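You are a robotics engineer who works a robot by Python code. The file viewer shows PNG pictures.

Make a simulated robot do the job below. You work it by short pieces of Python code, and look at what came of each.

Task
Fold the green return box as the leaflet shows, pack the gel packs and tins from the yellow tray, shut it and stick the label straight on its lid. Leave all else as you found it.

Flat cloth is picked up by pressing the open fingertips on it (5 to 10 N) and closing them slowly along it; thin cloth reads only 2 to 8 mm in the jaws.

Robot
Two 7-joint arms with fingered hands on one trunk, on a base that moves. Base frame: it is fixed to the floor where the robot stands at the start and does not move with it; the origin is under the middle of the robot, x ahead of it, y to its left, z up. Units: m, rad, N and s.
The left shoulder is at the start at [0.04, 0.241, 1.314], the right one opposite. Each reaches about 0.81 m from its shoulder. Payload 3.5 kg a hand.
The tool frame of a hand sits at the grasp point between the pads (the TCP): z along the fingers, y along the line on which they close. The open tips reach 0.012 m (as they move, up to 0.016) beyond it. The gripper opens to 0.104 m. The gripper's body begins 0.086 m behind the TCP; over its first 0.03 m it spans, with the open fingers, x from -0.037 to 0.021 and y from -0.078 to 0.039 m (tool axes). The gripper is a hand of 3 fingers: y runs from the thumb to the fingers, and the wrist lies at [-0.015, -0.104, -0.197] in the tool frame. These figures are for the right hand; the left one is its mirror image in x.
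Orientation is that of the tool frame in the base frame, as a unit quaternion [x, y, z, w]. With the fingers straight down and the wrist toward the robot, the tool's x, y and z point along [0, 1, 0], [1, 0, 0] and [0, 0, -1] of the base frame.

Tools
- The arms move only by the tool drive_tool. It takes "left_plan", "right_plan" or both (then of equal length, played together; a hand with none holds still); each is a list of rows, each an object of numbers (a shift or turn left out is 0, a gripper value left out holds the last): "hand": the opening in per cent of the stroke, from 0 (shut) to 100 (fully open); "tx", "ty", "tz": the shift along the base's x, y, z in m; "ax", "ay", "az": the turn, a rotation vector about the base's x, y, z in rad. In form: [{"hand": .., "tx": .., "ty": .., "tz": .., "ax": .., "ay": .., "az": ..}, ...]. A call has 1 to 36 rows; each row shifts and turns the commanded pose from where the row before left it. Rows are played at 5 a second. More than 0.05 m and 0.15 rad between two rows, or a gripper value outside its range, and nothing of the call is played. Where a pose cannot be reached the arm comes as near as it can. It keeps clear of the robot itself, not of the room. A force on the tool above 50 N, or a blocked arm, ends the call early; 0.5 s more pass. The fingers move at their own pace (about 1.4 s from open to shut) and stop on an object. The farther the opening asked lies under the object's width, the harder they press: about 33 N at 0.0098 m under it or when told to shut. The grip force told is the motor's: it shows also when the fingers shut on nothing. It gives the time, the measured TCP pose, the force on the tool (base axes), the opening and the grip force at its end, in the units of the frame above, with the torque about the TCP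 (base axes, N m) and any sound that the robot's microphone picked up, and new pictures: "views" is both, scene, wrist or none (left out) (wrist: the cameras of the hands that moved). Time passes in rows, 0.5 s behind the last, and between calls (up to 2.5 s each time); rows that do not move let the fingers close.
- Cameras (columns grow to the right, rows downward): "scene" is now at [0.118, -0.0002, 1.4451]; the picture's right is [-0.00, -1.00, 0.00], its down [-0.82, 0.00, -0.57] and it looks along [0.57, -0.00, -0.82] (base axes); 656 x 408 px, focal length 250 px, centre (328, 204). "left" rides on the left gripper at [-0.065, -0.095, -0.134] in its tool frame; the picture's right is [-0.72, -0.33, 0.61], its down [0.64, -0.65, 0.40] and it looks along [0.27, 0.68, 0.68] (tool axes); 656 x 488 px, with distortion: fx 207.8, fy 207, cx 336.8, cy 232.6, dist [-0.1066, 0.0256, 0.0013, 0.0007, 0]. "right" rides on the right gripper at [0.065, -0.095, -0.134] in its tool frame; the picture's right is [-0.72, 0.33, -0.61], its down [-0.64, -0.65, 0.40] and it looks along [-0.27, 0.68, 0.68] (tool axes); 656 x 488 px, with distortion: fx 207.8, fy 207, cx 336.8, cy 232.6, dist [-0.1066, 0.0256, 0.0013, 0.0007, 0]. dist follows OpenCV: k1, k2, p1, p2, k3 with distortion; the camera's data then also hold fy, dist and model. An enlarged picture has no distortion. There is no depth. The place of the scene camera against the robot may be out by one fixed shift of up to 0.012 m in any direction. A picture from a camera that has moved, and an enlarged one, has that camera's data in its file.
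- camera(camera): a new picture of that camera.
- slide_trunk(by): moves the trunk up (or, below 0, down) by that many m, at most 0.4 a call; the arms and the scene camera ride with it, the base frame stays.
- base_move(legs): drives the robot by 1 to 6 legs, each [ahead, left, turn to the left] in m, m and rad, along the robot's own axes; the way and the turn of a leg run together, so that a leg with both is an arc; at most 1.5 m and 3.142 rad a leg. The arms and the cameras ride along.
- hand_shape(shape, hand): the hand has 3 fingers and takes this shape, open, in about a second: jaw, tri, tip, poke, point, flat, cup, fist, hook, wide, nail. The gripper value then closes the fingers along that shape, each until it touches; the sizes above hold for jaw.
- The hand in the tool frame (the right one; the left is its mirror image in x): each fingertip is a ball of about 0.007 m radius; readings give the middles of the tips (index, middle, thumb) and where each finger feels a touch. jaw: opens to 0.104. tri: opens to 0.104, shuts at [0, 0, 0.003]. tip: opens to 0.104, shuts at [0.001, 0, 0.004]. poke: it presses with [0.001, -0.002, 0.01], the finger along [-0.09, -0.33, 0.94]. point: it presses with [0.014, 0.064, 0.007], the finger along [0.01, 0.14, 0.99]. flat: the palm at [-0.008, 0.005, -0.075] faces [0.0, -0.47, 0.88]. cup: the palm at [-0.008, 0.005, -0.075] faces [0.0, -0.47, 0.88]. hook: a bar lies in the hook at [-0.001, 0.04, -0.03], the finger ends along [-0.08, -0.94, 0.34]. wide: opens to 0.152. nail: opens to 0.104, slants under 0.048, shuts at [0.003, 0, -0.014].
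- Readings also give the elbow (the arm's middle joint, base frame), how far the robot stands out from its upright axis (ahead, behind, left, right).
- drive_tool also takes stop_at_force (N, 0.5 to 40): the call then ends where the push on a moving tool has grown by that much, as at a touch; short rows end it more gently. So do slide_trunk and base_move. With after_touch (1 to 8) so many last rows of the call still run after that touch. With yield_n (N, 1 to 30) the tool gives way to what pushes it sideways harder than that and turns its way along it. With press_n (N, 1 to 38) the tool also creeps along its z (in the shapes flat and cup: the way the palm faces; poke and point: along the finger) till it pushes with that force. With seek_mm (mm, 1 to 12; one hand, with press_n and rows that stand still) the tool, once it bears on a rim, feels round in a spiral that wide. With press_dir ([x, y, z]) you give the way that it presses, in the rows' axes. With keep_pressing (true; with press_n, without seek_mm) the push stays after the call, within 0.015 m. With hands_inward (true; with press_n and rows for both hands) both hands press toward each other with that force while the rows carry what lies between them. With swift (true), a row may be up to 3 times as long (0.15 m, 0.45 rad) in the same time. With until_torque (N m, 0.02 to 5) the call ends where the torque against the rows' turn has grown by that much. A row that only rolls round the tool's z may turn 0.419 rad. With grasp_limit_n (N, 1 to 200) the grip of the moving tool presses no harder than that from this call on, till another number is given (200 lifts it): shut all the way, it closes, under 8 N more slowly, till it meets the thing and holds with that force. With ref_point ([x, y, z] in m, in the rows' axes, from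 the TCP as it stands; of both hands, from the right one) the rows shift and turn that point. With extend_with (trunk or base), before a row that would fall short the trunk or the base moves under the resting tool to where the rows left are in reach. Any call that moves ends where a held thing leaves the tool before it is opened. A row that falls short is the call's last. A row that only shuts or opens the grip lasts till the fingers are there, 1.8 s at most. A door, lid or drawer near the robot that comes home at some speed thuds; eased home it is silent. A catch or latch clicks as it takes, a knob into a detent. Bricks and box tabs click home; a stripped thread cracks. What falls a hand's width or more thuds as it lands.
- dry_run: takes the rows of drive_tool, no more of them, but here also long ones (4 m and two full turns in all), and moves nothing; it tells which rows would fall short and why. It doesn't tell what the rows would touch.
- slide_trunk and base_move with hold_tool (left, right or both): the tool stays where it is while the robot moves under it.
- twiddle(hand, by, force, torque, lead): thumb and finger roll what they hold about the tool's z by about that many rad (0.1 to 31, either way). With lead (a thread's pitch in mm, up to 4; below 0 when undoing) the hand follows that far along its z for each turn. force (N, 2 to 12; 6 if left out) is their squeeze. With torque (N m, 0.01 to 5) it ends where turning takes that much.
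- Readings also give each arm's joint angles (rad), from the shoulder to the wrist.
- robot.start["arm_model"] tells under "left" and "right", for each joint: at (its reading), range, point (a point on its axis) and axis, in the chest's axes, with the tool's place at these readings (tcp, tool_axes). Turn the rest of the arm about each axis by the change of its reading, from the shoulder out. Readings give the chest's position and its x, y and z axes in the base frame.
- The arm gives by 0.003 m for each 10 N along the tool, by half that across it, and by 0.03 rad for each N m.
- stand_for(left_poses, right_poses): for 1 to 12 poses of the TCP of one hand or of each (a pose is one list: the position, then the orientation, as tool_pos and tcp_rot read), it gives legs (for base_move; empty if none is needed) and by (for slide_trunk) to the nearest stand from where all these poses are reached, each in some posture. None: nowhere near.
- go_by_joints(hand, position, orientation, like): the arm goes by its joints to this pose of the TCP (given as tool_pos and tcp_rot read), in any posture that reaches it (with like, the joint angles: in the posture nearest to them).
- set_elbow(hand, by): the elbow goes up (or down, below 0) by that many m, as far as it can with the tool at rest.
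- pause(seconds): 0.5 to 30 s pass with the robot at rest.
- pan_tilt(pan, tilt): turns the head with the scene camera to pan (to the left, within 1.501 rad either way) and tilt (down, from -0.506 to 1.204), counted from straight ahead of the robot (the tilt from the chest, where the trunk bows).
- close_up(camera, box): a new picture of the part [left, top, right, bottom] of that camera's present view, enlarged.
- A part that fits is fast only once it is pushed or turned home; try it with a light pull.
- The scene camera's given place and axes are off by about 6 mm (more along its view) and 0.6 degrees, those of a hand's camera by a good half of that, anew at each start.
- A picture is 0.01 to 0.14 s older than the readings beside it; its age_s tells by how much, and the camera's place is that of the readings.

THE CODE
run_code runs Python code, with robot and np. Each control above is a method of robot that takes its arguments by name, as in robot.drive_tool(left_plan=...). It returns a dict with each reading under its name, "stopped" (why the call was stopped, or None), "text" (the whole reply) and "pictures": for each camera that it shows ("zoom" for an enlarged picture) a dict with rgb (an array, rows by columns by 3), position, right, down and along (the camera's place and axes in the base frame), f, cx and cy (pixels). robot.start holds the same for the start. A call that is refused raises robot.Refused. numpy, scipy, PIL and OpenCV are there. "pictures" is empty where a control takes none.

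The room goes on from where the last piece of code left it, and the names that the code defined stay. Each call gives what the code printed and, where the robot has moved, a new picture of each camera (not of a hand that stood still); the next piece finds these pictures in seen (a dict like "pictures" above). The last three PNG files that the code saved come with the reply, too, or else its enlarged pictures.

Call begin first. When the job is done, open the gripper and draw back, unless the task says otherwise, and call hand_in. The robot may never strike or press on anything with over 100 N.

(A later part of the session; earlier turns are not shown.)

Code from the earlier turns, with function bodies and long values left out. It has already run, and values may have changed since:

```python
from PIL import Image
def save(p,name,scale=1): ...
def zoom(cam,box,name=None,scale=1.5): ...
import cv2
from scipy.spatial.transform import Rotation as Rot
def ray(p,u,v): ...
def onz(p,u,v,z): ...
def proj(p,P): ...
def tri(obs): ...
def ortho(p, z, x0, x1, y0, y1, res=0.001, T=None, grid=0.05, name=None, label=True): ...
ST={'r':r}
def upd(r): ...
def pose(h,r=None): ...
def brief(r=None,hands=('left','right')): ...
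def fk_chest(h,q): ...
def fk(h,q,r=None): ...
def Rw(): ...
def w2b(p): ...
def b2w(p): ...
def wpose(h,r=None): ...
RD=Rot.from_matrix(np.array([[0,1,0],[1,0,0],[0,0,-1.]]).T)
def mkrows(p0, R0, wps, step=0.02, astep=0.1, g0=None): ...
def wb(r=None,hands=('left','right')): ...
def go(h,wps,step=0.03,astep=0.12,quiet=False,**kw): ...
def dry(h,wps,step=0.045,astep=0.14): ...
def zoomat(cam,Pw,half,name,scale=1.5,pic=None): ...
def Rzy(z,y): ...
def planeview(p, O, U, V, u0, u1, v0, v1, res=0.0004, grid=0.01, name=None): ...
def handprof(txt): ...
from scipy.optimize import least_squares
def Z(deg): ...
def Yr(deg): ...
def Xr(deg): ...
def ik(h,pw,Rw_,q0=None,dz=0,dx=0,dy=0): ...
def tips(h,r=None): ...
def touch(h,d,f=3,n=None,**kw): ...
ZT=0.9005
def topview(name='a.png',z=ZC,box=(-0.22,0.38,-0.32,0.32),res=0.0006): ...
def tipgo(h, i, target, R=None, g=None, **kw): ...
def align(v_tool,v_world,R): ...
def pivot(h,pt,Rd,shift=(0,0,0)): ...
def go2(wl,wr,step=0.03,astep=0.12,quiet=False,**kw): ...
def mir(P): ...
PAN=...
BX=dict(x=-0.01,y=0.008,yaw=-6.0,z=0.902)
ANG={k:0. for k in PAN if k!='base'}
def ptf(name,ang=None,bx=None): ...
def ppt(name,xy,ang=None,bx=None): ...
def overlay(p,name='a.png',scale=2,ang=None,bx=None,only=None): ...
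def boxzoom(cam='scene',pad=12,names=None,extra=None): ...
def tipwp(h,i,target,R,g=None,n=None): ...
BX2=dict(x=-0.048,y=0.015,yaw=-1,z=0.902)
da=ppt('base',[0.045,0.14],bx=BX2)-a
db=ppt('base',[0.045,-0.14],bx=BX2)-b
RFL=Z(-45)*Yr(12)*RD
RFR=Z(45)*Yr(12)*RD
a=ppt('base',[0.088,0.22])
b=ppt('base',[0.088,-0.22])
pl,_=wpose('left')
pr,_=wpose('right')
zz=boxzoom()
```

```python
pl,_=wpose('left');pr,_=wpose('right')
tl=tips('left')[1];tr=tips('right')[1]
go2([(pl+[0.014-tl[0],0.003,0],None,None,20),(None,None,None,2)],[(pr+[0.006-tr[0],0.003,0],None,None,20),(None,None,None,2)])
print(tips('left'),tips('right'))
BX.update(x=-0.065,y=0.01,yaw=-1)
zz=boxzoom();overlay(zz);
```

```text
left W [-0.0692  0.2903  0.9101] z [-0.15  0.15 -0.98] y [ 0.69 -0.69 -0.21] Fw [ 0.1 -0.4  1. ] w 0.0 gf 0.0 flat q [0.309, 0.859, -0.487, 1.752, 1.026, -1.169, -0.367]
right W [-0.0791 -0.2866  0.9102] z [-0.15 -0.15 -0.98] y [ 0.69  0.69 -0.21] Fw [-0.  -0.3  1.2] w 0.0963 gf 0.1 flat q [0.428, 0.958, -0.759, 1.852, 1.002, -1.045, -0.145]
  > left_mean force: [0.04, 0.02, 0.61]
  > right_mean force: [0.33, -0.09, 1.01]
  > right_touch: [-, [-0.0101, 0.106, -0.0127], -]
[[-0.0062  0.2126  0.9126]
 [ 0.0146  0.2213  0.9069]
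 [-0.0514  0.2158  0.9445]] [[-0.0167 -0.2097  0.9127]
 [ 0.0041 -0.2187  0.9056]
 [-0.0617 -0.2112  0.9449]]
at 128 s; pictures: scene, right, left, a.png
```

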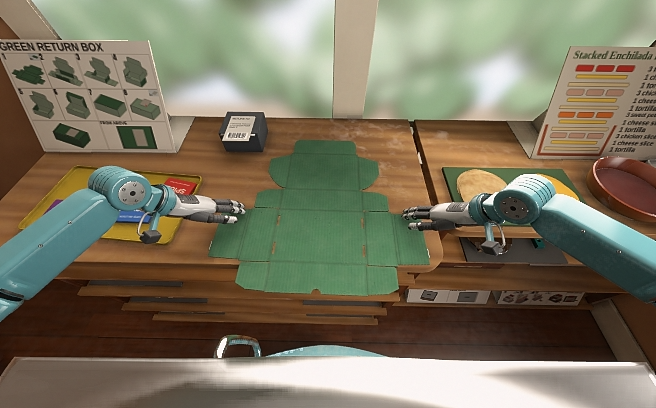

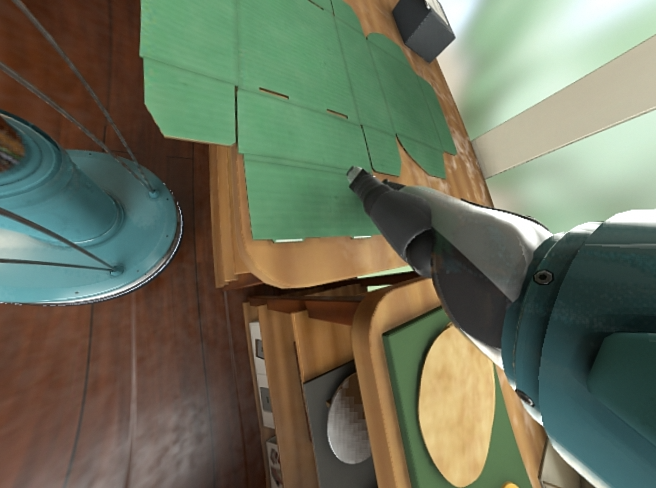

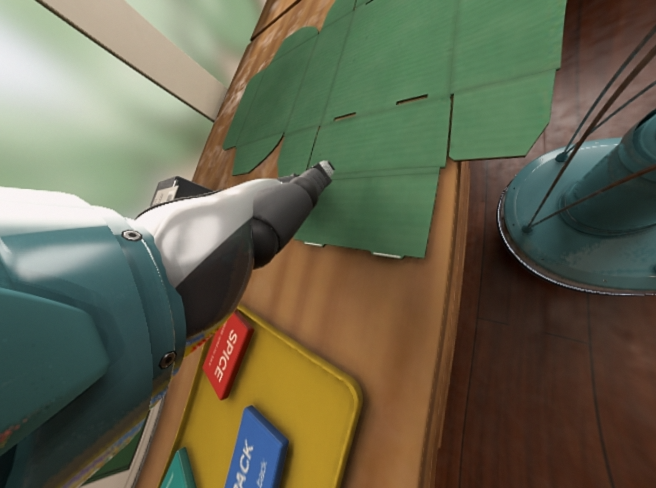

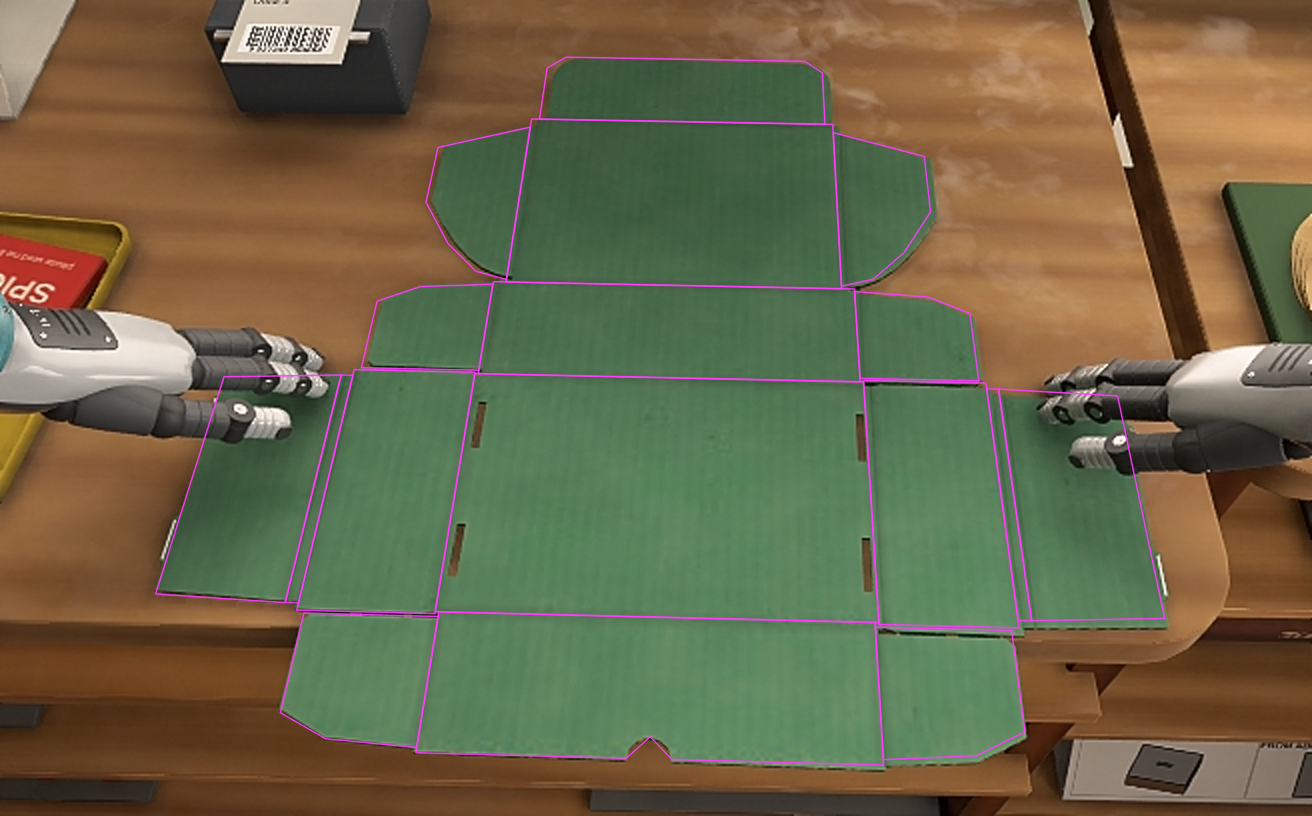

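```python
BX.update(x=-0.0655,y=0.009,yaw=-1.5)
def chain(pts,rs): return [(np.array(pts[i])/1e3,np.array(pts[i+1])/1e3,rs[i]/1e3) for i in range(len(pts)-1)]
MI=(9,33,-85);MM=(-11,33,-85);TB=(6,-25,-92)
COMMON=chain([(-13,27,-87),(-13,-45,-118)],[15])+chain([(5,27,-87),(5,-45,-118)],[15])+chain([(-15,-62,-148),(-15,-104,-197)],[38])+chain([(-15,-104,-197),(-15,-104.1,-197)],[52])+chain([(68,-103,-142),(0,-80,-165)],[12])+chain([(68,-103,-142),(68,-103.1,-142)],[20])
MIDC=chain([MM,(-10,37,-31),(-9,7,-31),(-9,-4,-45)],[8,7.5,7])
def hmodel(i,m,t): return chain([MI]+i,[8,7.5,7])+(MIDC if m is None else chain([MM]+m,[8,7.5,7]))+chain([TB]+t,[13,8.5,7.5])+COMMON
HM={'poke':hmodel([(5,20,-37),(3,13,-12),(1,4,4)],None,[(10,-40,-53),(12,-13,-28),(13,1,-38)]),
'point':hmodel([(12,57,-44),(13,66,-19),(13,64,0)],None,[(15,-10,-60),(19,20,-38),(19,33,-26)]),
'flat':hmodel([(10,66,-50),(10,85,-33),(10,95,-22)],[(-11,74,-53),(-11,92,-33),(-11,105,-17)],[(35,10,-75),(45,38,-58),(48,54,-46)]),
'jaw100':hmodel([(7,51,-40),(6,62,-16),(6,59,3)],[(-11,66,-45),(-11,68,-16),(-11,59,4)],[(2,-38,-53),(1,-50,-19),(0,-59,2)]),
'jaw50':hmodel([(7,47,-38),(6,44,-12),(6,33,4)],[(-11,56,-37),(-11,48,-9),(-11,33,4)],[(2,-44,-53),(1,-41,-19),(0,-34,3)]),
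'jaw0':hmodel([(7,20,-37),(6,11,-13),(6,1,4)],[(-11,34,-31),(-11,18,-7),(-11,1,4)],[(2,-25,-52),(0,-9,-20),(-2,-1,0)]),
'nail38':hmodel([(5,58,-45),(2,46,-22),(1,27,-14)],None,[(2,-42,-53),(1,-49,-23),(1,-28,-16)]),
'wide':hmodel([(7,69,-54),(6,82,-31),(6,81,-12)],[(-11,76,-57),(-11,84,-31),(-10,79,-10)],[(2,-38,-55),(1,-63,-29),(0,-77,-10)])}
CN=['i1','i2','i3','m1','m2','m3','t1','t2','t3','palm','palm','wrist','wristball','bracket','cam']
def spheres(h,shape,p,R):
    if isinstance(shape,tuple):  # ('jaw',opening %)
        g=shape[1];A,B,w=(HM['jaw0'],HM['jaw50'],g/50) if g<50 else (HM['jaw50'],HM['jaw100'],g/50-1)
        caps=[(a[0]*(1-w)+b[0]*w,a[1]*(1-w)+b[1]*w,a[2]) for a,b in zip(A,B)]
    else: caps=HM[shape]
    C=[];Rr=[];N=[]
    for (a,b,r_),n in zip(caps,CN):
        k=max(2,int(np.linalg.norm(b-a)/0.006)+1);P=np.linspace(a,b,k);C.append(P);Rr+=[r_]*k;N+=[n]*k
    C=np.concatenate(C)
    if h=='left': C=C*[-1,1,1]
    return p+R.apply(C),np.array(Rr),np.array(N)
def polydist(P,poly):
    poly=np.array(poly);a=poly;b=np.roll(poly,-1,0);d=b-a
    q=P[:,None,:2]-a[None];t=np.clip((q*d).sum(-1)/(d*d).sum(-1),0,1)
    e=np.linalg.norm(q-t[...,None]*d,axis=-1).min(1)
    y=P[:,1:2];x=P[:,0:1]
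    with np.errstate(all='ignore'):
        cr=((a[:,1]>y)!=(b[:,1]>y))&(x<a[:,0]+(y-a[:,1])*d[:,0]/d[:,1])
    e[cr.sum(1)%2==1]=0
    return np.hypot(e,np.maximum(np.abs(P[:,2]+0.001)-0.001,0))
def clear(h,shape,p,R,ang=None,bx=None,lim=0.008,skip=()):
    C,r_,N=spheres(h,shape,p,R);out=[]
    for k in PAN:
        if k in skip: continue
        M,t=ptf(k,ang,bx);d=polydist((C-t)@M,PAN[k][3])-r_
        for n in dict.fromkeys(N[d<lim]): out.append((k,n,int(round(d[N==n].min()*1000))))
    m=C[:,0]>-0.16
    if m.any():
        d=(C[:,2]-ZT-r_)[m]
        if d.min()<lim: out.append(('table',N[m][d.argmin()],int(round(d.min()*1000))))
    return ' '.join(f'{a}/{b}:{c}' for a,b,c in out)
def hh(sl,pl,Rl,sr,pr,Rr):
    A,ra,na=spheres('left',sl,pl,Rl);B,rb,nb=spheres('right',sr,pr,Rr)
    D=np.linalg.norm(A[:,None]-B[None],axis=-1)-ra[:,None]-rb[None];i,j=np.unravel_index(D.argmin(),D.shape)
    return f'{na[i]}-{nb[j]}:{D.min()*1000:.0f}'
TIP={'poke':np.array([1,4,4])/1e3,'point':np.array([13,64,0])/1e3,'flat':np.array([-11,105,-16])/1e3}
def tp(h,shape,target,R,g=None,n=None):
    v=TIP[shape]*([-1,1,1] if h=='left' else 1)
    o=(np.array(target,float)-R.apply(v),R,g)
    return o if n is None else o+(n,)
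def A(**k): 
    d=dict(ANG);d.update(k);return d
RFR=Z(58)*Yr(-8)*RD
RPL=align([0.09,-0.33,0.94],[0,0,-1],Z(-75)*RD)
hl=tp('left','poke',ppt('base',[0.02,0.02,0.007]),RPL)
for phi in (0,30,60,90,110,130):
    an=A(F=phi);w=tp('right','flat',ppt('F',[-0.124,-0.03,-0.009],an),RFR)
    q,e,ea=ik('right',w[0],w[1])
    print(phi,w[0],q.round(2),round(e,3),'| R:',clear('right','flat',w[0],w[1],an),'| L:',clear('left','poke',hl[0],hl[1],an),hh('poke',hl[0],hl[1],'flat',w[0],w[1]))
```

```text
0 [-0.2535 -0.0982  0.8625] [-0.21  0.71 -0.78  2.18  0.33 -0.69 -0.08] 0.0 | R: F/i2:2 F/i3:-4 F/m2:-1 F/m3:-6 | L: base/i3:0 table/i3:2 t2-m3:138
30 [-0.2513 -0.0983  0.8887] [-0.19  0.75 -0.78  2.27  0.33 -0.76 -0.02] 0.0 | R: F/i2:7 F/i3:7 F/m1:6 F/m2:-7 F/m3:-7 | L: base/i3:0 table/i3:2 t2-m3:131
60 [-0.2363 -0.0987  0.9103] [-0.11  0.77 -0.79  2.32  0.37 -0.83  0.01] 0.0 | R: F/m2:-1 F/m3:-1 | L: base/i3:0 table/i3:2 t3-m3:117
90 [-0.2125 -0.0993  0.9215] [-0.01  0.77 -0.8   2.31  0.45 -0.87  0.02] 0.0 | R: F/m2:7 F/m3:0 | L: base/i3:0 table/i3:2 t3-m3:96
110 [-0.1949 -0.0997  0.9216] [ 0.05  0.76 -0.8   2.27  0.51 -0.87  0.  ] 0.0 | R: F/m3:0 | L: base/i3:0 table/i3:2 t3-m3:82
130 [-0.1783 -0.1002  0.9156] [ 0.1   0.75 -0.81  2.21  0.55 -0.85 -0.03] 0.0 | R: F/m3:1 | L: base/i3:0 table/i3:2 i1-m3:70
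at 128 s; pictures: none, as the robot has not moved
```

```python
pl,_=wpose('left');pr,_=wpose('right')
w0=tp('right','flat',ppt('F',[-0.18,-0.05,-0.018]),RFR)
go2([(pl+[0,0,0.05],None,None),(hl[0]+[0,0,0.06],RPL,None)],[(pr+[0,0,0.05],None,None),(w0[0]+[0,0,0.1],RFR,None)],quiet=True)
upd(robot.hand_shape(shape='poke',hand='left'))
go('left',[(hl[0]+[0,0,0.005],RPL,None)],quiet=True)
go('left',[(None,None,None,8)],press_n=8,keep_pressing=True,press_dir=[0,0,-1])
go('right',[w0,tp('right','flat',ppt('F',[-0.132,-0.04,-0.018]),RFR)],step=0.015)
print(tips('right'))
```

```text
left W [-0.0496  0.0898  0.9687] z [-0.01 -0.24 -0.97] y [ 0.36 -0.91  0.22] Fw [0.3 0.1 0. ] w 0.0 gf 0.0 flat q [0.449, 0.564, -0.576, 1.742, 1.285, -1.11, -0.677]
right W [-0.2441 -0.1658  0.9521] z [ 0.01  0.03 -1.  ] y [0.58 0.82 0.04] Fw [-0.1 -0.4  0. ] w 0.0963 gf 0.1 flat q [-0.035, 1.077, -0.782, 2.51, 0.454, -0.887, 0.246]
  > right hand out of reach, approached as far as the arm can: row 10 (row 10: joint 4 at its end (1 is at the shoulder); short by 0.024 m and 0.035 rad)
left W [-0.0404  0.0315  0.9121] z [ 0.01 -0.35 -0.94] y [ 0.26 -0.91  0.34] Fw [-1.1  1.   7.5] w 0.0 gf 0.0 poke q [0.447, 0.38, -0.628, 1.45, 1.386, -1.009, -1.025]
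  > left_mean force: [-0.86, 0.41, 6.16]
  > left_touch: [[-0.0019, 0.0015, 0.0098], -, -]
  > right_mean force: [-0.11, 0.01, 0.16]
right W [-0.2624 -0.1059  0.8527] z [ 0.07  0.12 -0.99] y [0.52 0.84 0.14] Fw [-2.  -1.6 -1.2] w 0.0963 gf 0.0 flat q [-0.108, 0.817, -0.949, 2.159, 0.213, -0.599, 0.134]
  > left_touch: [[-0.0019, 0.0081, 0.0118], -, -]
  > right_touch: [-, [-0.015, 0.0907, -0.0407], -]
[[-0.2222 -0.0231  0.8893]
 [-0.2004 -0.0269  0.884 ]
 [-0.2704 -0.0424  0.9084]]
at 138 s; pictures: scene, right, left
```

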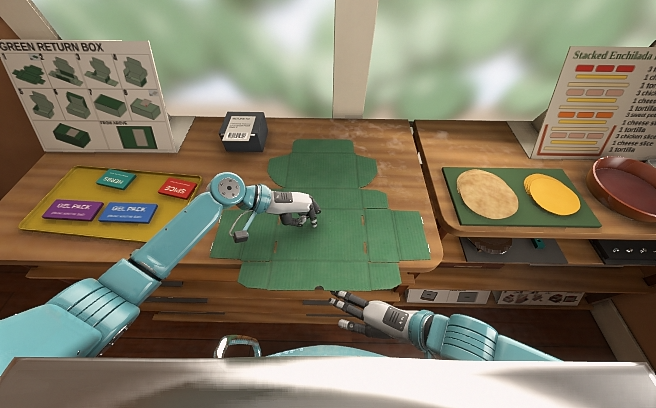

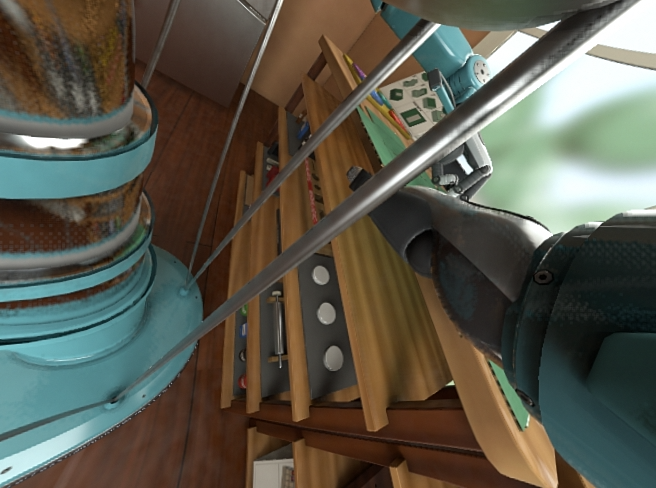

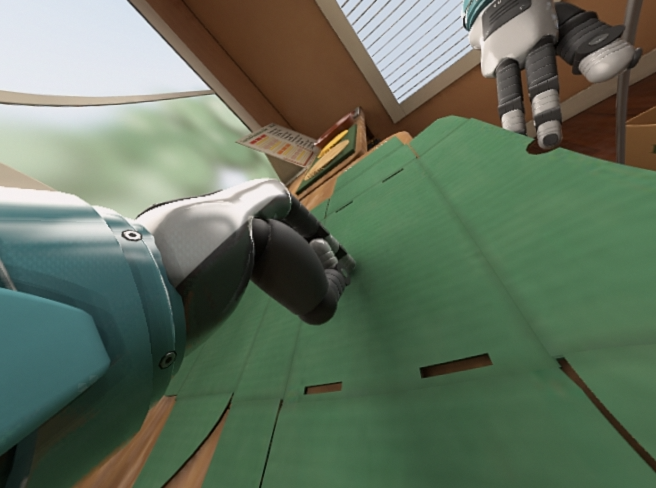

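```python
p,R=wpose('right')
go('right',[(p+[0.0,0,0.03],None,None,8),(None,None,None,2)])
print(tips('right'))
BX.update(x=-0.062,y=0.011,yaw=1.0);ANG['F']=20
zz=boxzoom();overlay(zz);
```

```text
right W [-0.2622 -0.1046  0.8823] z [ 0.07  0.12 -0.99] y [0.52 0.84 0.14] Fw [-0.5  0.1 -2.4] w 0.0963 gf 0.0 flat q [-0.101, 0.841, -0.93, 2.269, 0.227, -0.695, 0.154]
  > left_mean force: [3.22, -0.82, 9.97]
  > left_touch: [[-0.0048, 0.0048, 0.0104], -, -]
  > right_mean force: [-1.93, -1.42, -3.05]
  > right_touch: [-, [-0.0153, 0.0942, -0.0391], -]
[[-0.2219 -0.0217  0.9187]
 [-0.1989 -0.0222  0.9168]
 [-0.2701 -0.041   0.9379]]
at 140 s; pictures: scene, right, left, a.png
```

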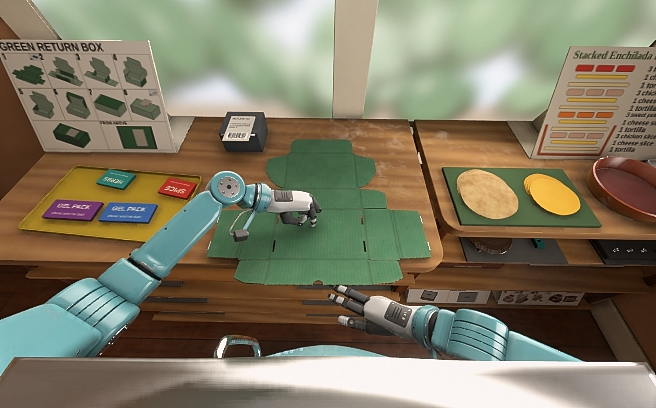

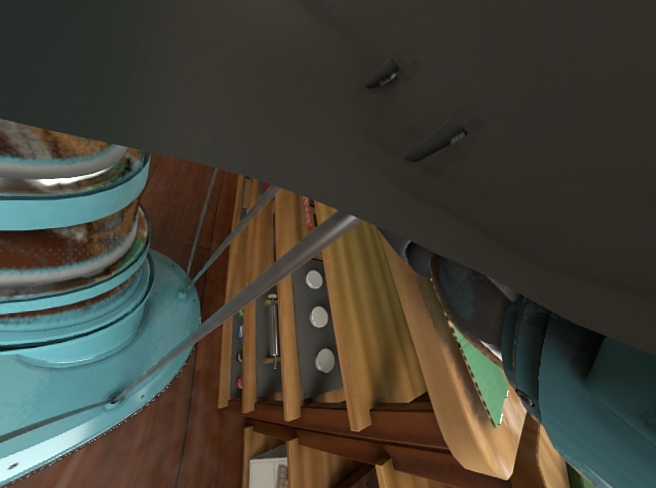

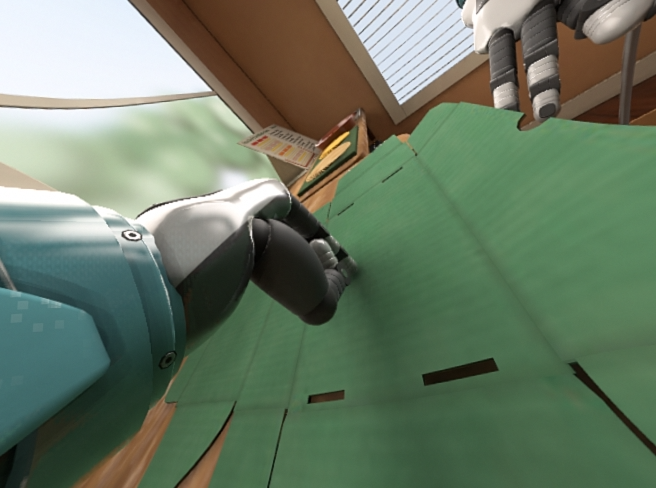

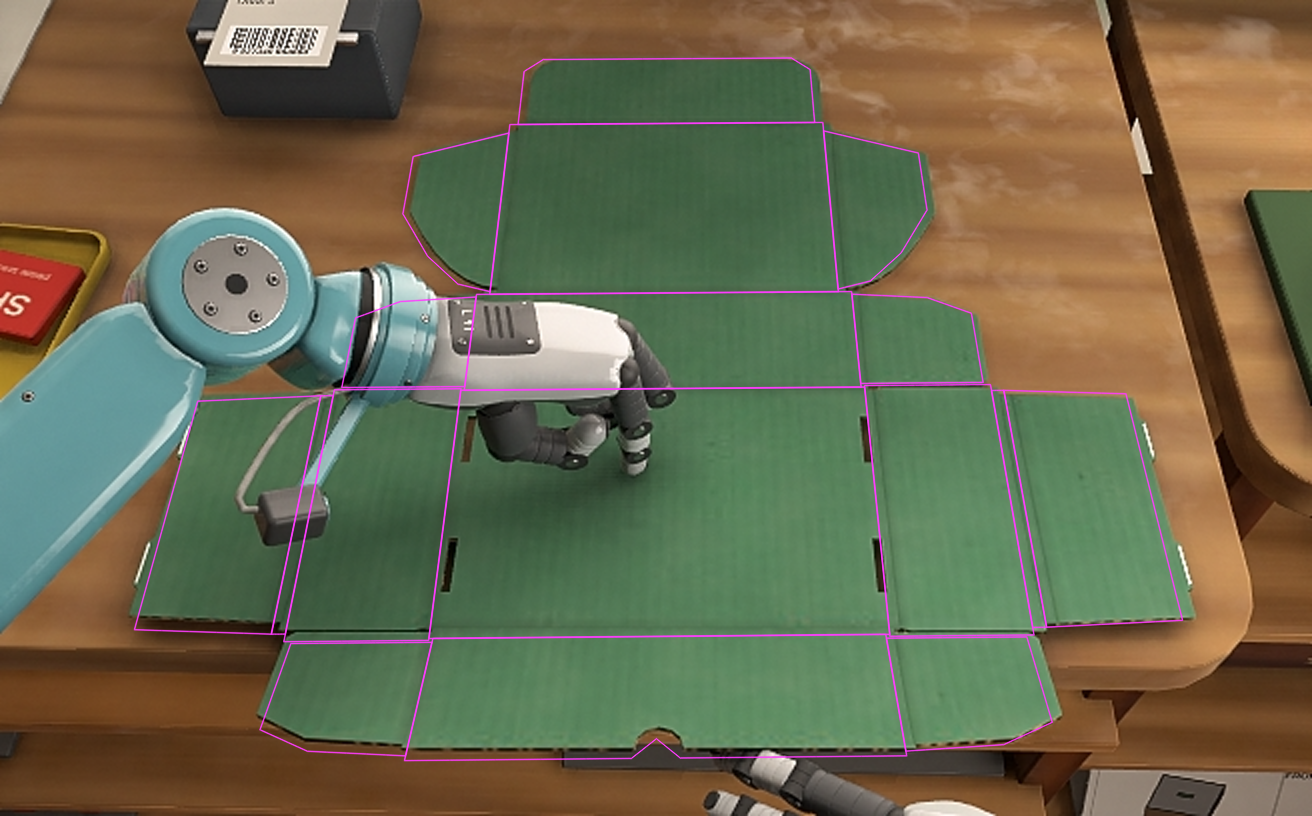

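```python
p,R=wpose('right')
RFR=Z(65)*Yr(-10)*RD
go('right',[(p+[0.0,0,-0.028],None,None,6),(p+[-0.015,-0.04,-0.033],None,None,4),tp('right','flat',[-0.225,-0.07,0.882],RFR)],step=0.015)
pl,_=wpose('left')
RPL=align([0.09,-0.33,0.94],[-0.1,0,-1],Z(-82)*RD)
ANG['F']=0
hl=tp('left','poke',ppt('base',[-0.047,0.0,0.007]),RPL)
go('left',[(pl+[0,0,0.02],None,None),(hl[0]+[0,0,0.02],RPL,None)],quiet=True)
for phi in (60,70,80,90): print(phi,clear('left','poke',hl[0],hl[1],A(F=phi)))
zz=boxzoom();overlay(zz);
```

```text
right W [-0.2766 -0.1568  0.8501] z [ 0.07  0.16 -0.98] y [0.42 0.89 0.18] Fw [-0.3 -0.6  1.5] w 0.0963 gf 0.2 flat q [-0.04, 1.045, -1.054, 2.129, 0.37, -0.33, 0.035]
  > left_touch: [[-0.0028, 0.0018, 0.0088], -, -]
60 base/i3:0 table/i3:2
70 base/i3:0 table/i3:2
80 base/i3:0 table/i3:2
90 base/i3:0 F/t1:5 table/i3:2
at 145 s; pictures: scene, right, left, a.png
```

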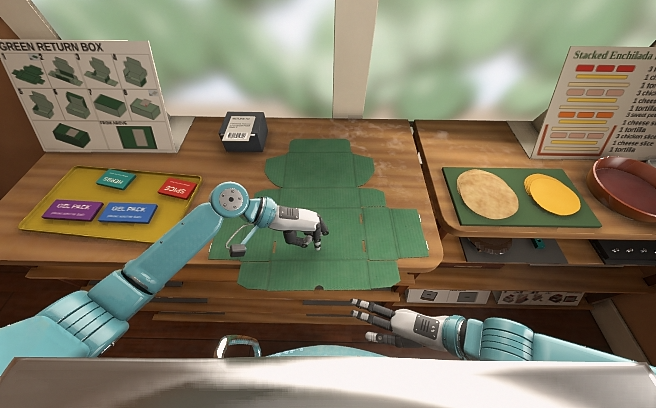

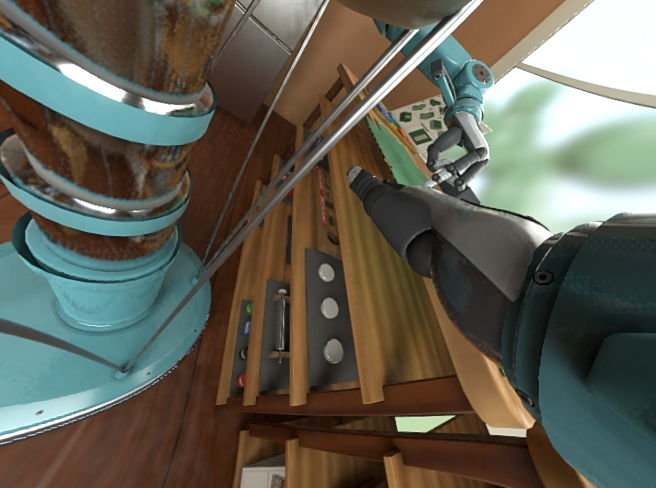

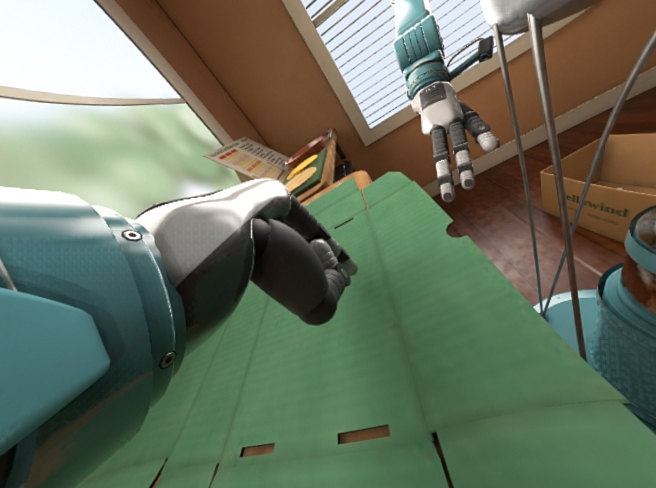

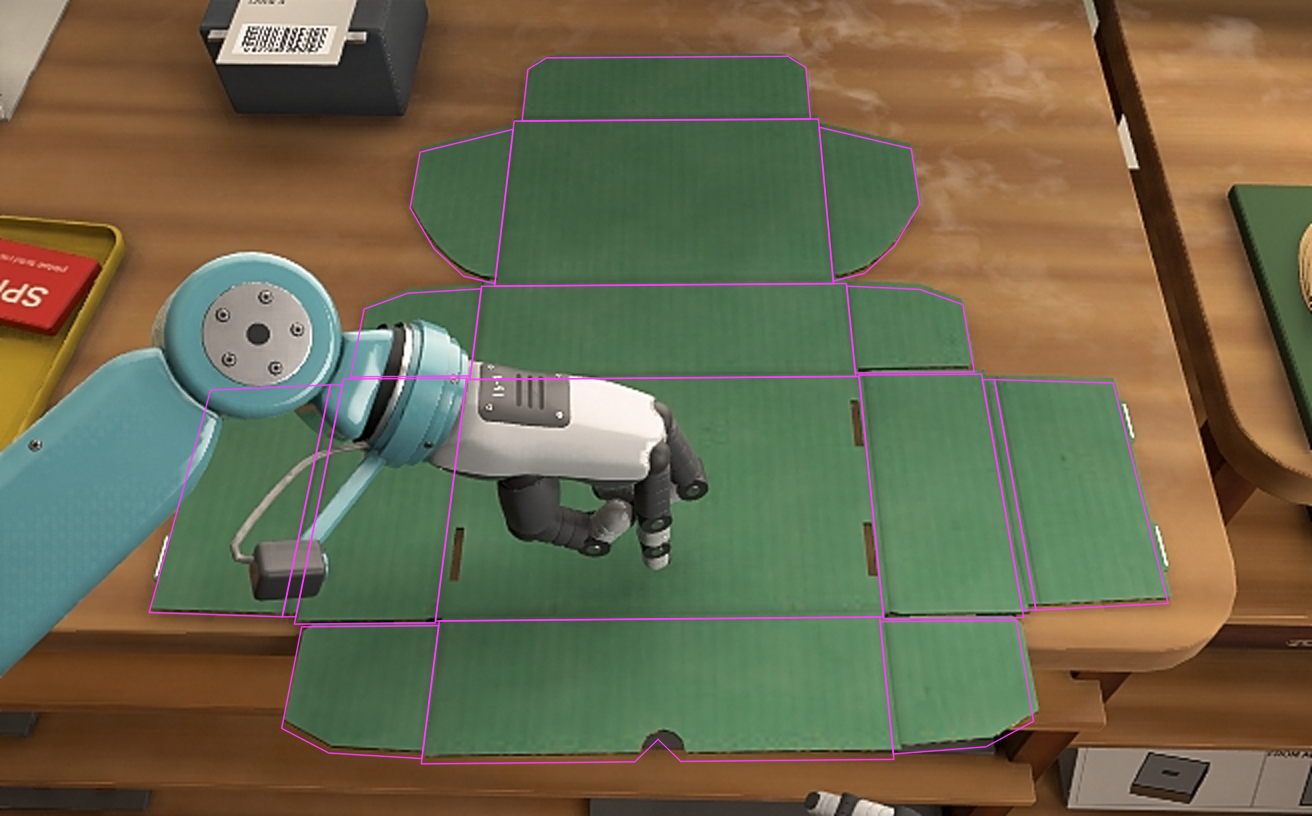

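```python
ANG['F']=6
hl=tp('left','poke',ppt('base',[-0.047,-0.02,0.007]),RPL)
go('left',[(hl[0]+[0,0,0.02],RPL,None),(hl[0]+[0,0,0.003],RPL,None)],quiet=True)
go('left',[(None,None,None,8)],press_n=10,keep_pressing=True,press_dir=[0,0,-1])
wps=[tp('right','flat',ppt('F',[-0.135,-0.06,-0.018]),RFR)]
for phi in (15,30,45,60,70,80):
    wps.append(tp('right','flat',ppt('F',[-0.134,-0.055,-0.010],A(F=phi)),RFR,None,3))
go('right',wps[:4]+[(None,None,None,3)],step=0.012)
go('right',wps[4:]+[(None,None,None,3)],step=0.012)
ANG['F']=80
zz=boxzoom();overlay(zz);
```

```text
left W [-0.1082 -0.0063  0.9112] z [-0.13 -0.35 -0.93] y [ 0.19 -0.93  0.32] Fw [-2.7  2.9 12.2] w 0.0 gf 0.0 poke q [0.393, 0.367, -0.702, 1.566, 1.363, -1.061, -0.913]
  > left_mean force: [-1.61, 0.6, 8.39]
  > left_touch: [[0.0029, 0.0008, 0.0091], -, -]
  > right_mean force: [-0.05, -0.02, 0.04]
right W [-0.2376 -0.1351  0.9018] z [ 0.07  0.15 -0.99] y [0.41 0.9  0.16] Fw [-2.2  0.7 -3.6] w 0.0963 gf 0.0 flat q [0.15, 1.033, -1.066, 2.262, 0.513, -0.55, 0.04]
  > left_mean force: [3.74, -0.56, 9.75]
  > left_touch: [[0.003, 0.003, 0.0085], -, -]
  > right_mean force: [-2.0, -1.73, -3.36]
  > right_touch: [-, [-0.0155, 0.111, -0.0265], -]
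right W [-0.2083 -0.1303  0.9283] z [ 0.08  0.16 -0.98] y [0.41 0.9  0.18] Fw [-3.6  0.5 -1. ] w 0.0963 gf 0.1 flat q [0.271, 1.033, -1.063, 2.278, 0.644, -0.595, 0.01]
  > left_mean force: [3.34, -2.31, 10.21]
  > left_touch: [[0.0009, -0.0088, 0.006], -, -]
  > right_mean force: [-3.08, -0.48, -1.35]
  > right_touch: [-, [-0.0151, 0.1151, -0.0197], -]
at 154 s; pictures: scene, right, left, a.png
```

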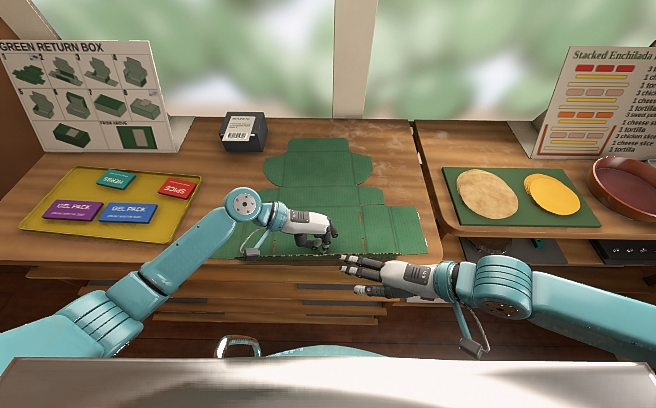

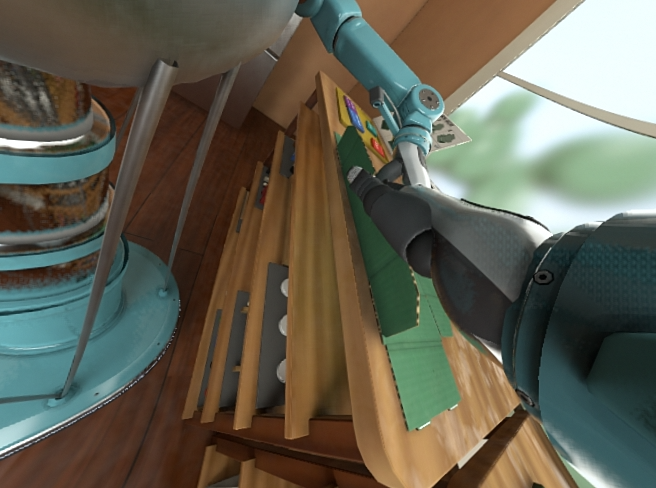

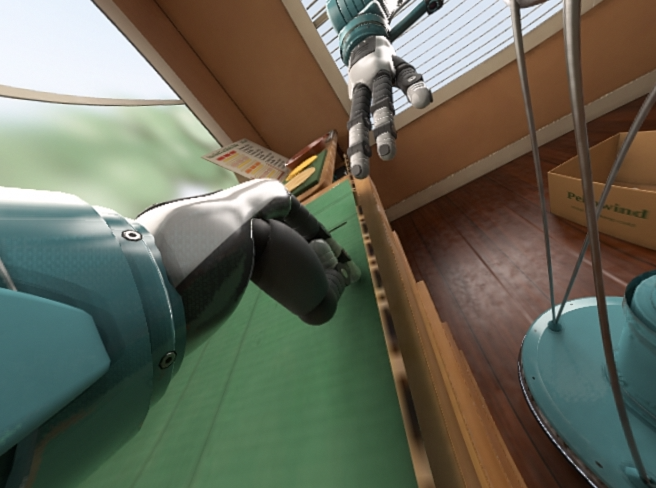

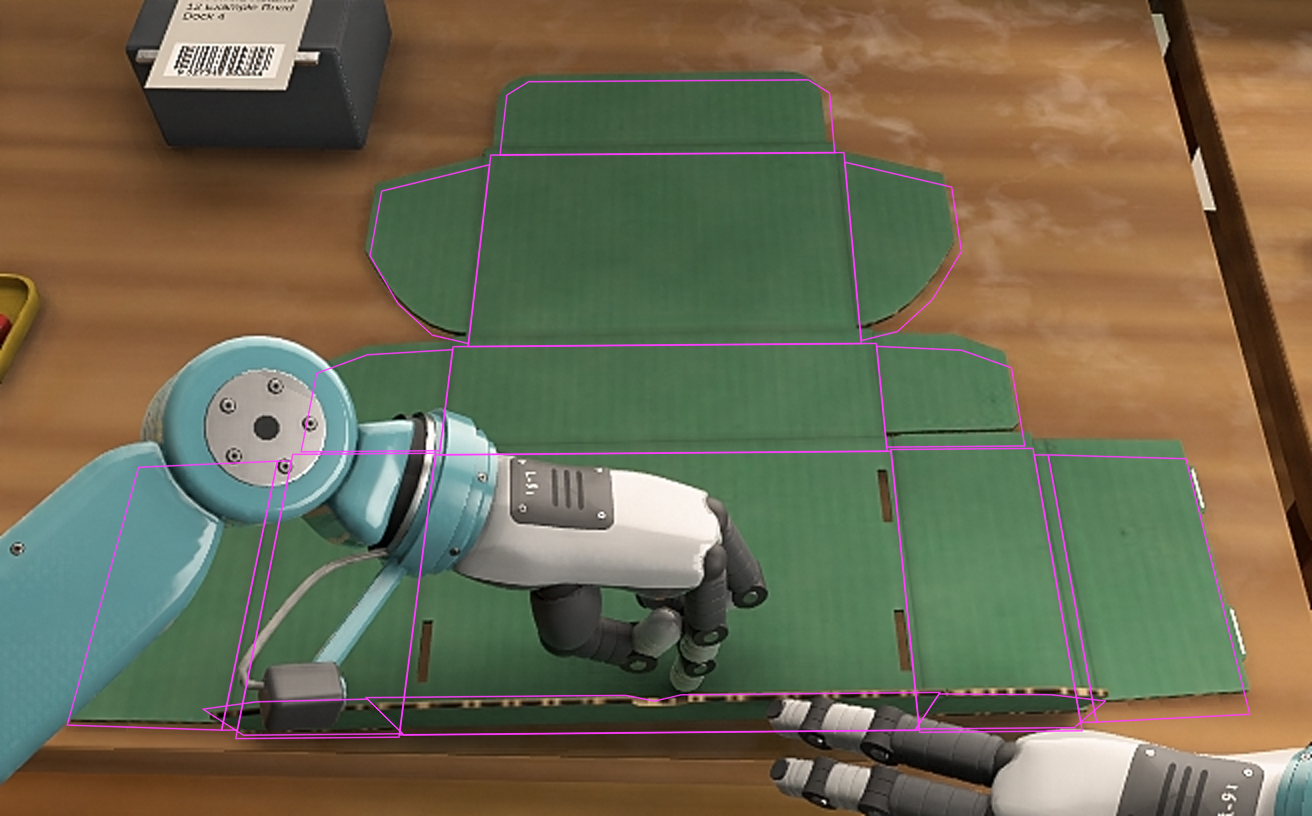

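```python
def fit(obs,params,scale=2,apply=True):
    x0=[BX[k] if k in BX else ANG[k] for k in params];sc=np.array([0.001 if k in('x','y','z') else 1 for k in params])
    def mk(x):
        bx=dict(BX);an=dict(ANG)
        for k,v in zip(params,x*sc):(bx if k in bx else an)[k]=float(v)
        return an,bx
    def f(x):
        an,bx=mk(x)
        return np.concatenate([proj(p,w2b(ppt(k,xy,an,bx)))[0]*scale-np.array(uv) for p,k,xy,uv in obs])
    s=least_squares(f,np.array(x0)/sc);an,bx=mk(s.x)
    print({k:round(float(v),4) for k,v in zip(params,s.x*sc)},'res px',s.fun.round(0))
    if apply: BX.update(bx);ANG.update(an)
BX.update(x=-0.056,y=0.012,yaw=2.0)
p,R=wpose('right')
go('right',[(p+[-0.055,-0.03,-0.0],None,None,8),(None,None,None,3)])
ANG['F']=50
zz=boxzoom();overlay(zz);
```

```text
right W [-0.262  -0.1608  0.9266] z [ 0.08  0.16 -0.98] y [0.42 0.89 0.18] Fw [-0.2 -0.4 -0.7] w 0.0963 gf 0.1 flat q [0.026, 1.197, -0.998, 2.388, 0.435, -0.466, 0.127]
  > left_mean force: [2.16, -2.58, 10.38]
  > left_touch: [[0.0018, -0.0084, 0.006], -, -]
  > right_mean force: [-0.25, -0.05, -0.17]
at 157 s; pictures: scene, right, a.png
```

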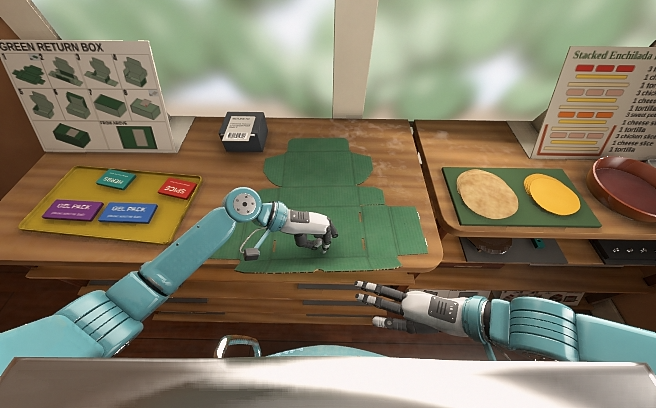

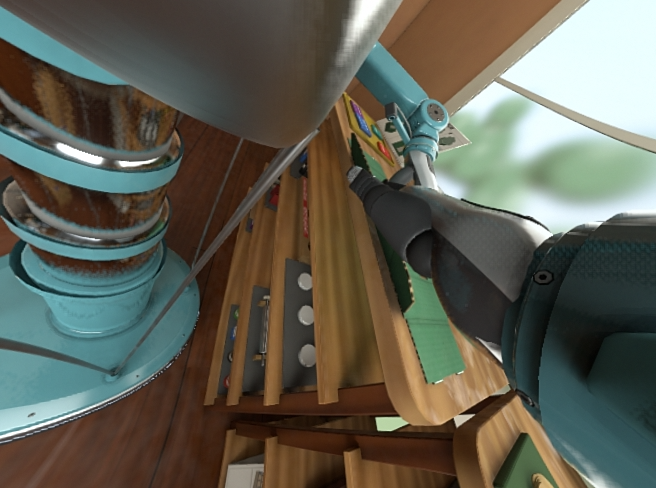

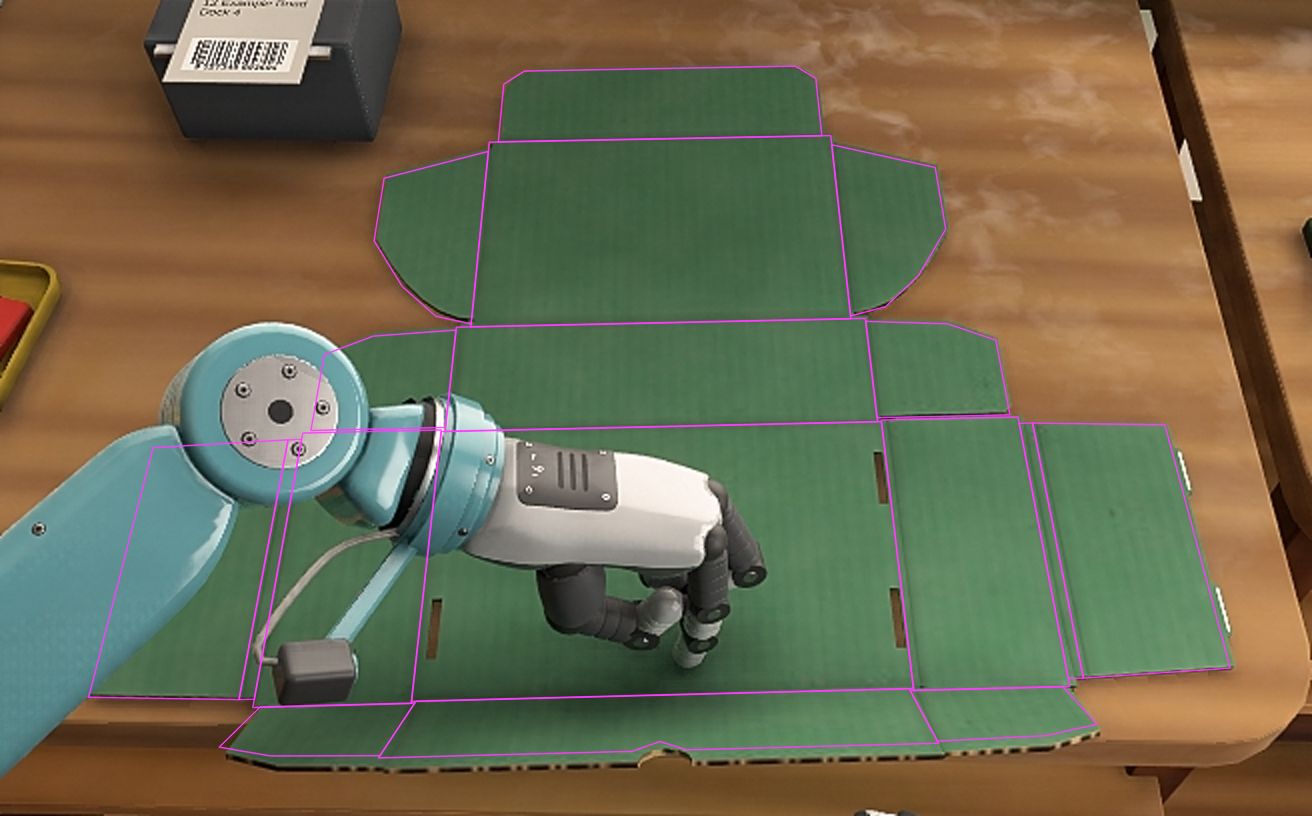

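```python
ANG['F']=44
def ptf(name,ang=None,bx=None):
    ang=ang or ANG;bx=bx or BX
    par,hp,ax,_=PAN[name]
    if par is None:
        M=Z(bx['yaw']).as_matrix();t=np.array([bx['x'],bx['y'],bx['z']])
        if bx.get('tilt'):
            Rh=Yr(bx['tilt']).as_matrix();h=np.array([0.074,0,0]);return M@Rh,M@(h-Rh@h)+t
        return M,t
    Rp,tp_=ptf(par,ang,bx);Rh=Rot.from_rotvec(np.array(ax,float)*np.radians(ang[name])).as_matrix();h=np.array([hp[0],hp[1],0.])
    return Rp@Rh,Rp@(h-Rh@h)+tp_
def armclear(h,q,ang=None,bx=None):
    _,_,pts,_=fk(h,q);e=b2w(pts[3]);w=b2w(pts[5]);C=np.linspace(e,w,15);o=[]
    for k in PAN:
        M,t=ptf(k,ang,bx);d=polydist((C-t)@M,PAN[k][3]).min()-0.05
        if d<0.015:o.append(f'{k}/forearm:{d*1000:.0f}')
    return ' '.join(o)
RPL=align([0.09,-0.33,0.94],[-0.12,0,-1],Z(-82)*RD)
hl=tp('left','poke',ppt('B',[0.097,0.0,0.007]),RPL)
ql,e,ea=ik('left',hl[0],hl[1]);print(ql.round(2),e,ea)
RFR=Z(55)*Yr(-8)*RD
for th in (0,10,20,30,40,50,60):
    bx=dict(BX,tilt=th);an=A(B=th)
    tgt=ppt('base',[-0.058,-0.03,-0.01],an,bx);tgt[2]=max(tgt[2],0.909)
    w=tp('right','flat',tgt,RFR);q,e,ea=ik('right',w[0],w[1])
    print(th,tgt,q.round(2),round(e,3),'| R:',clear('right','flat',w[0],w[1],an,bx),'| L:',clear('left','poke',hl[0],hl[1],an,bx),armclear('left',ql,an,bx))
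```

```text
[ 0.89  0.07 -0.59  0.55  1.52 -1.24 -1.41] 5.001563600723769e-06 0.00011114873745638399
0 [-0.1129 -0.02    0.909 ] [ 0.18  0.77 -1.01  2.1   0.38 -0.71  0.18] 0.0 | R: base/i3:7 base/m3:1 F/i1:-1 F/i2:-2 F/i3:-4 F/palm:2 table/m3:2 | L: B/i3:0 table/i3:2 
10 [-0.1126 -0.02    0.9151] [ 0.19  0.78 -1.    2.12  0.38 -0.73  0.19] 0.0 | R: base/i3:4 base/m2:-4 base/m3:-7 F/i1:4 F/i2:3 F/i3:3 F/m1:-8 F/m2:-2 F/m3:-2 F/palm:-15 eFR/palm:-10 | L: B/i3:0 table/i3:2 
20 [-0.1084 -0.0198  0.9377] [ 0.22  0.8  -0.99  2.19  0.41 -0.79  0.21] 0.0 | R: base/i3:7 base/m2:-7 base/m3:-7 F/i2:7 F/i3:7 F/m1:-8 F/m2:-8 F/m3:-5 F/palm:-1 eFR/palm:3 | L: B/i3:0 table/i3:2 
30 [-0.1002 -0.0196  0.9593] [ 0.27  0.81 -0.99  2.23  0.46 -0.85  0.22] 0.0 | R: base/m2:-8 base/m3:-7 F/m1:-2 F/m2:-7 F/m3:-6 | L: B/i3:0 table/i3:2 
40 [-0.0885 -0.0192  0.9792] [ 0.34  0.81 -0.98  2.26  0.52 -0.89  0.23] 0.0 | R: base/m2:-5 base/m3:-5 F/m1:4 F/m2:-4 F/m3:-4 | L: B/i3:0 table/i3:2 
50 [-0.0735 -0.0186  0.9967] [ 0.41  0.81 -0.97  2.26  0.59 -0.93  0.23] 0.0 | R: base/m2:-2 base/m3:-1 F/m2:-2 F/m3:-1 | L: B/i3:0 table/i3:2 eFL/forearm:-7
60 [-0.0556 -0.018   1.0113] [ 0.48  0.8  -0.97  2.24  0.66 -0.96  0.22] 0.0 | R: base/m2:1 base/m3:1 F/m2:1 F/m3:2 | L: B/i3:0 table/i3:2 eFL/forearm:-29
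at 157 s; pictures: none, as the robot has not moved
```

```python
RS=align([0.09,-0.33,0.94],[-0.25,0,-1],Z(-80)*RD)
for phi in (44,30,15):
    w=tp('left','poke',ppt('F',[-0.122,0.025,0.007],A(F=phi)),RS);q,e,ea=ik('left',w[0],w[1])
    print(phi,w[0],q.round(2),round(e,3),clear('left','poke',w[0],w[1],A(F=phi)))
pl,_=wpose('left');pr,_=wpose('right')
w=tp('left','poke',ppt('F',[-0.122,0.025,0.018]),RS)
go('right',[(pr+[0.02,-0.1,0.05],None,None),([-0.1,-0.3,1.02],Z(60)*RD,None)],quiet=True)
go('left',[(pl+[0,0,0.06],None,None),(w[0]+[0.005,0,0.015],RS,None),w],quiet=True)
go('left',[tp('left','poke',ppt('F',[-0.122,0.025,0.007],A(F=phi)),RS,None,3) for phi in (44,36,28,20,14)]+[(None,None,None,3)])
zz=boxzoom();overlay(zz);
```

```text
44 [-0.1597  0.0386  0.9426] [ 0.28  0.55 -0.64  1.85  1.39 -1.12 -0.66] 0.0 F/i3:0
30 [-0.1681  0.0383  0.9343] [ 0.25  0.55 -0.64  1.85  1.38 -1.1  -0.68] 0.0 F/i3:0
15 [-0.1746  0.0381  0.9234] [ 0.22  0.55 -0.65  1.84  1.38 -1.08 -0.71] 0.0 F/i3:0
left W [-0.1743  0.036   0.9202] z [-0.25 -0.33 -0.91] y [ 0.29 -0.92  0.26] Fw [ 0.8 -1.7  2.5] w 0.0 gf 0.0 poke q [0.23, 0.545, -0.658, 1.829, 1.37, -1.08, -0.705]
  > left_mean force: [1.42, 0.0, 2.77]
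  > left_touch: [[0.0035, 0.0018, 0.0095], -, -]
  > right_mean force: [0.0, 0.25, 0.05]
at 165 s; pictures: scene, right, left, a.png
```

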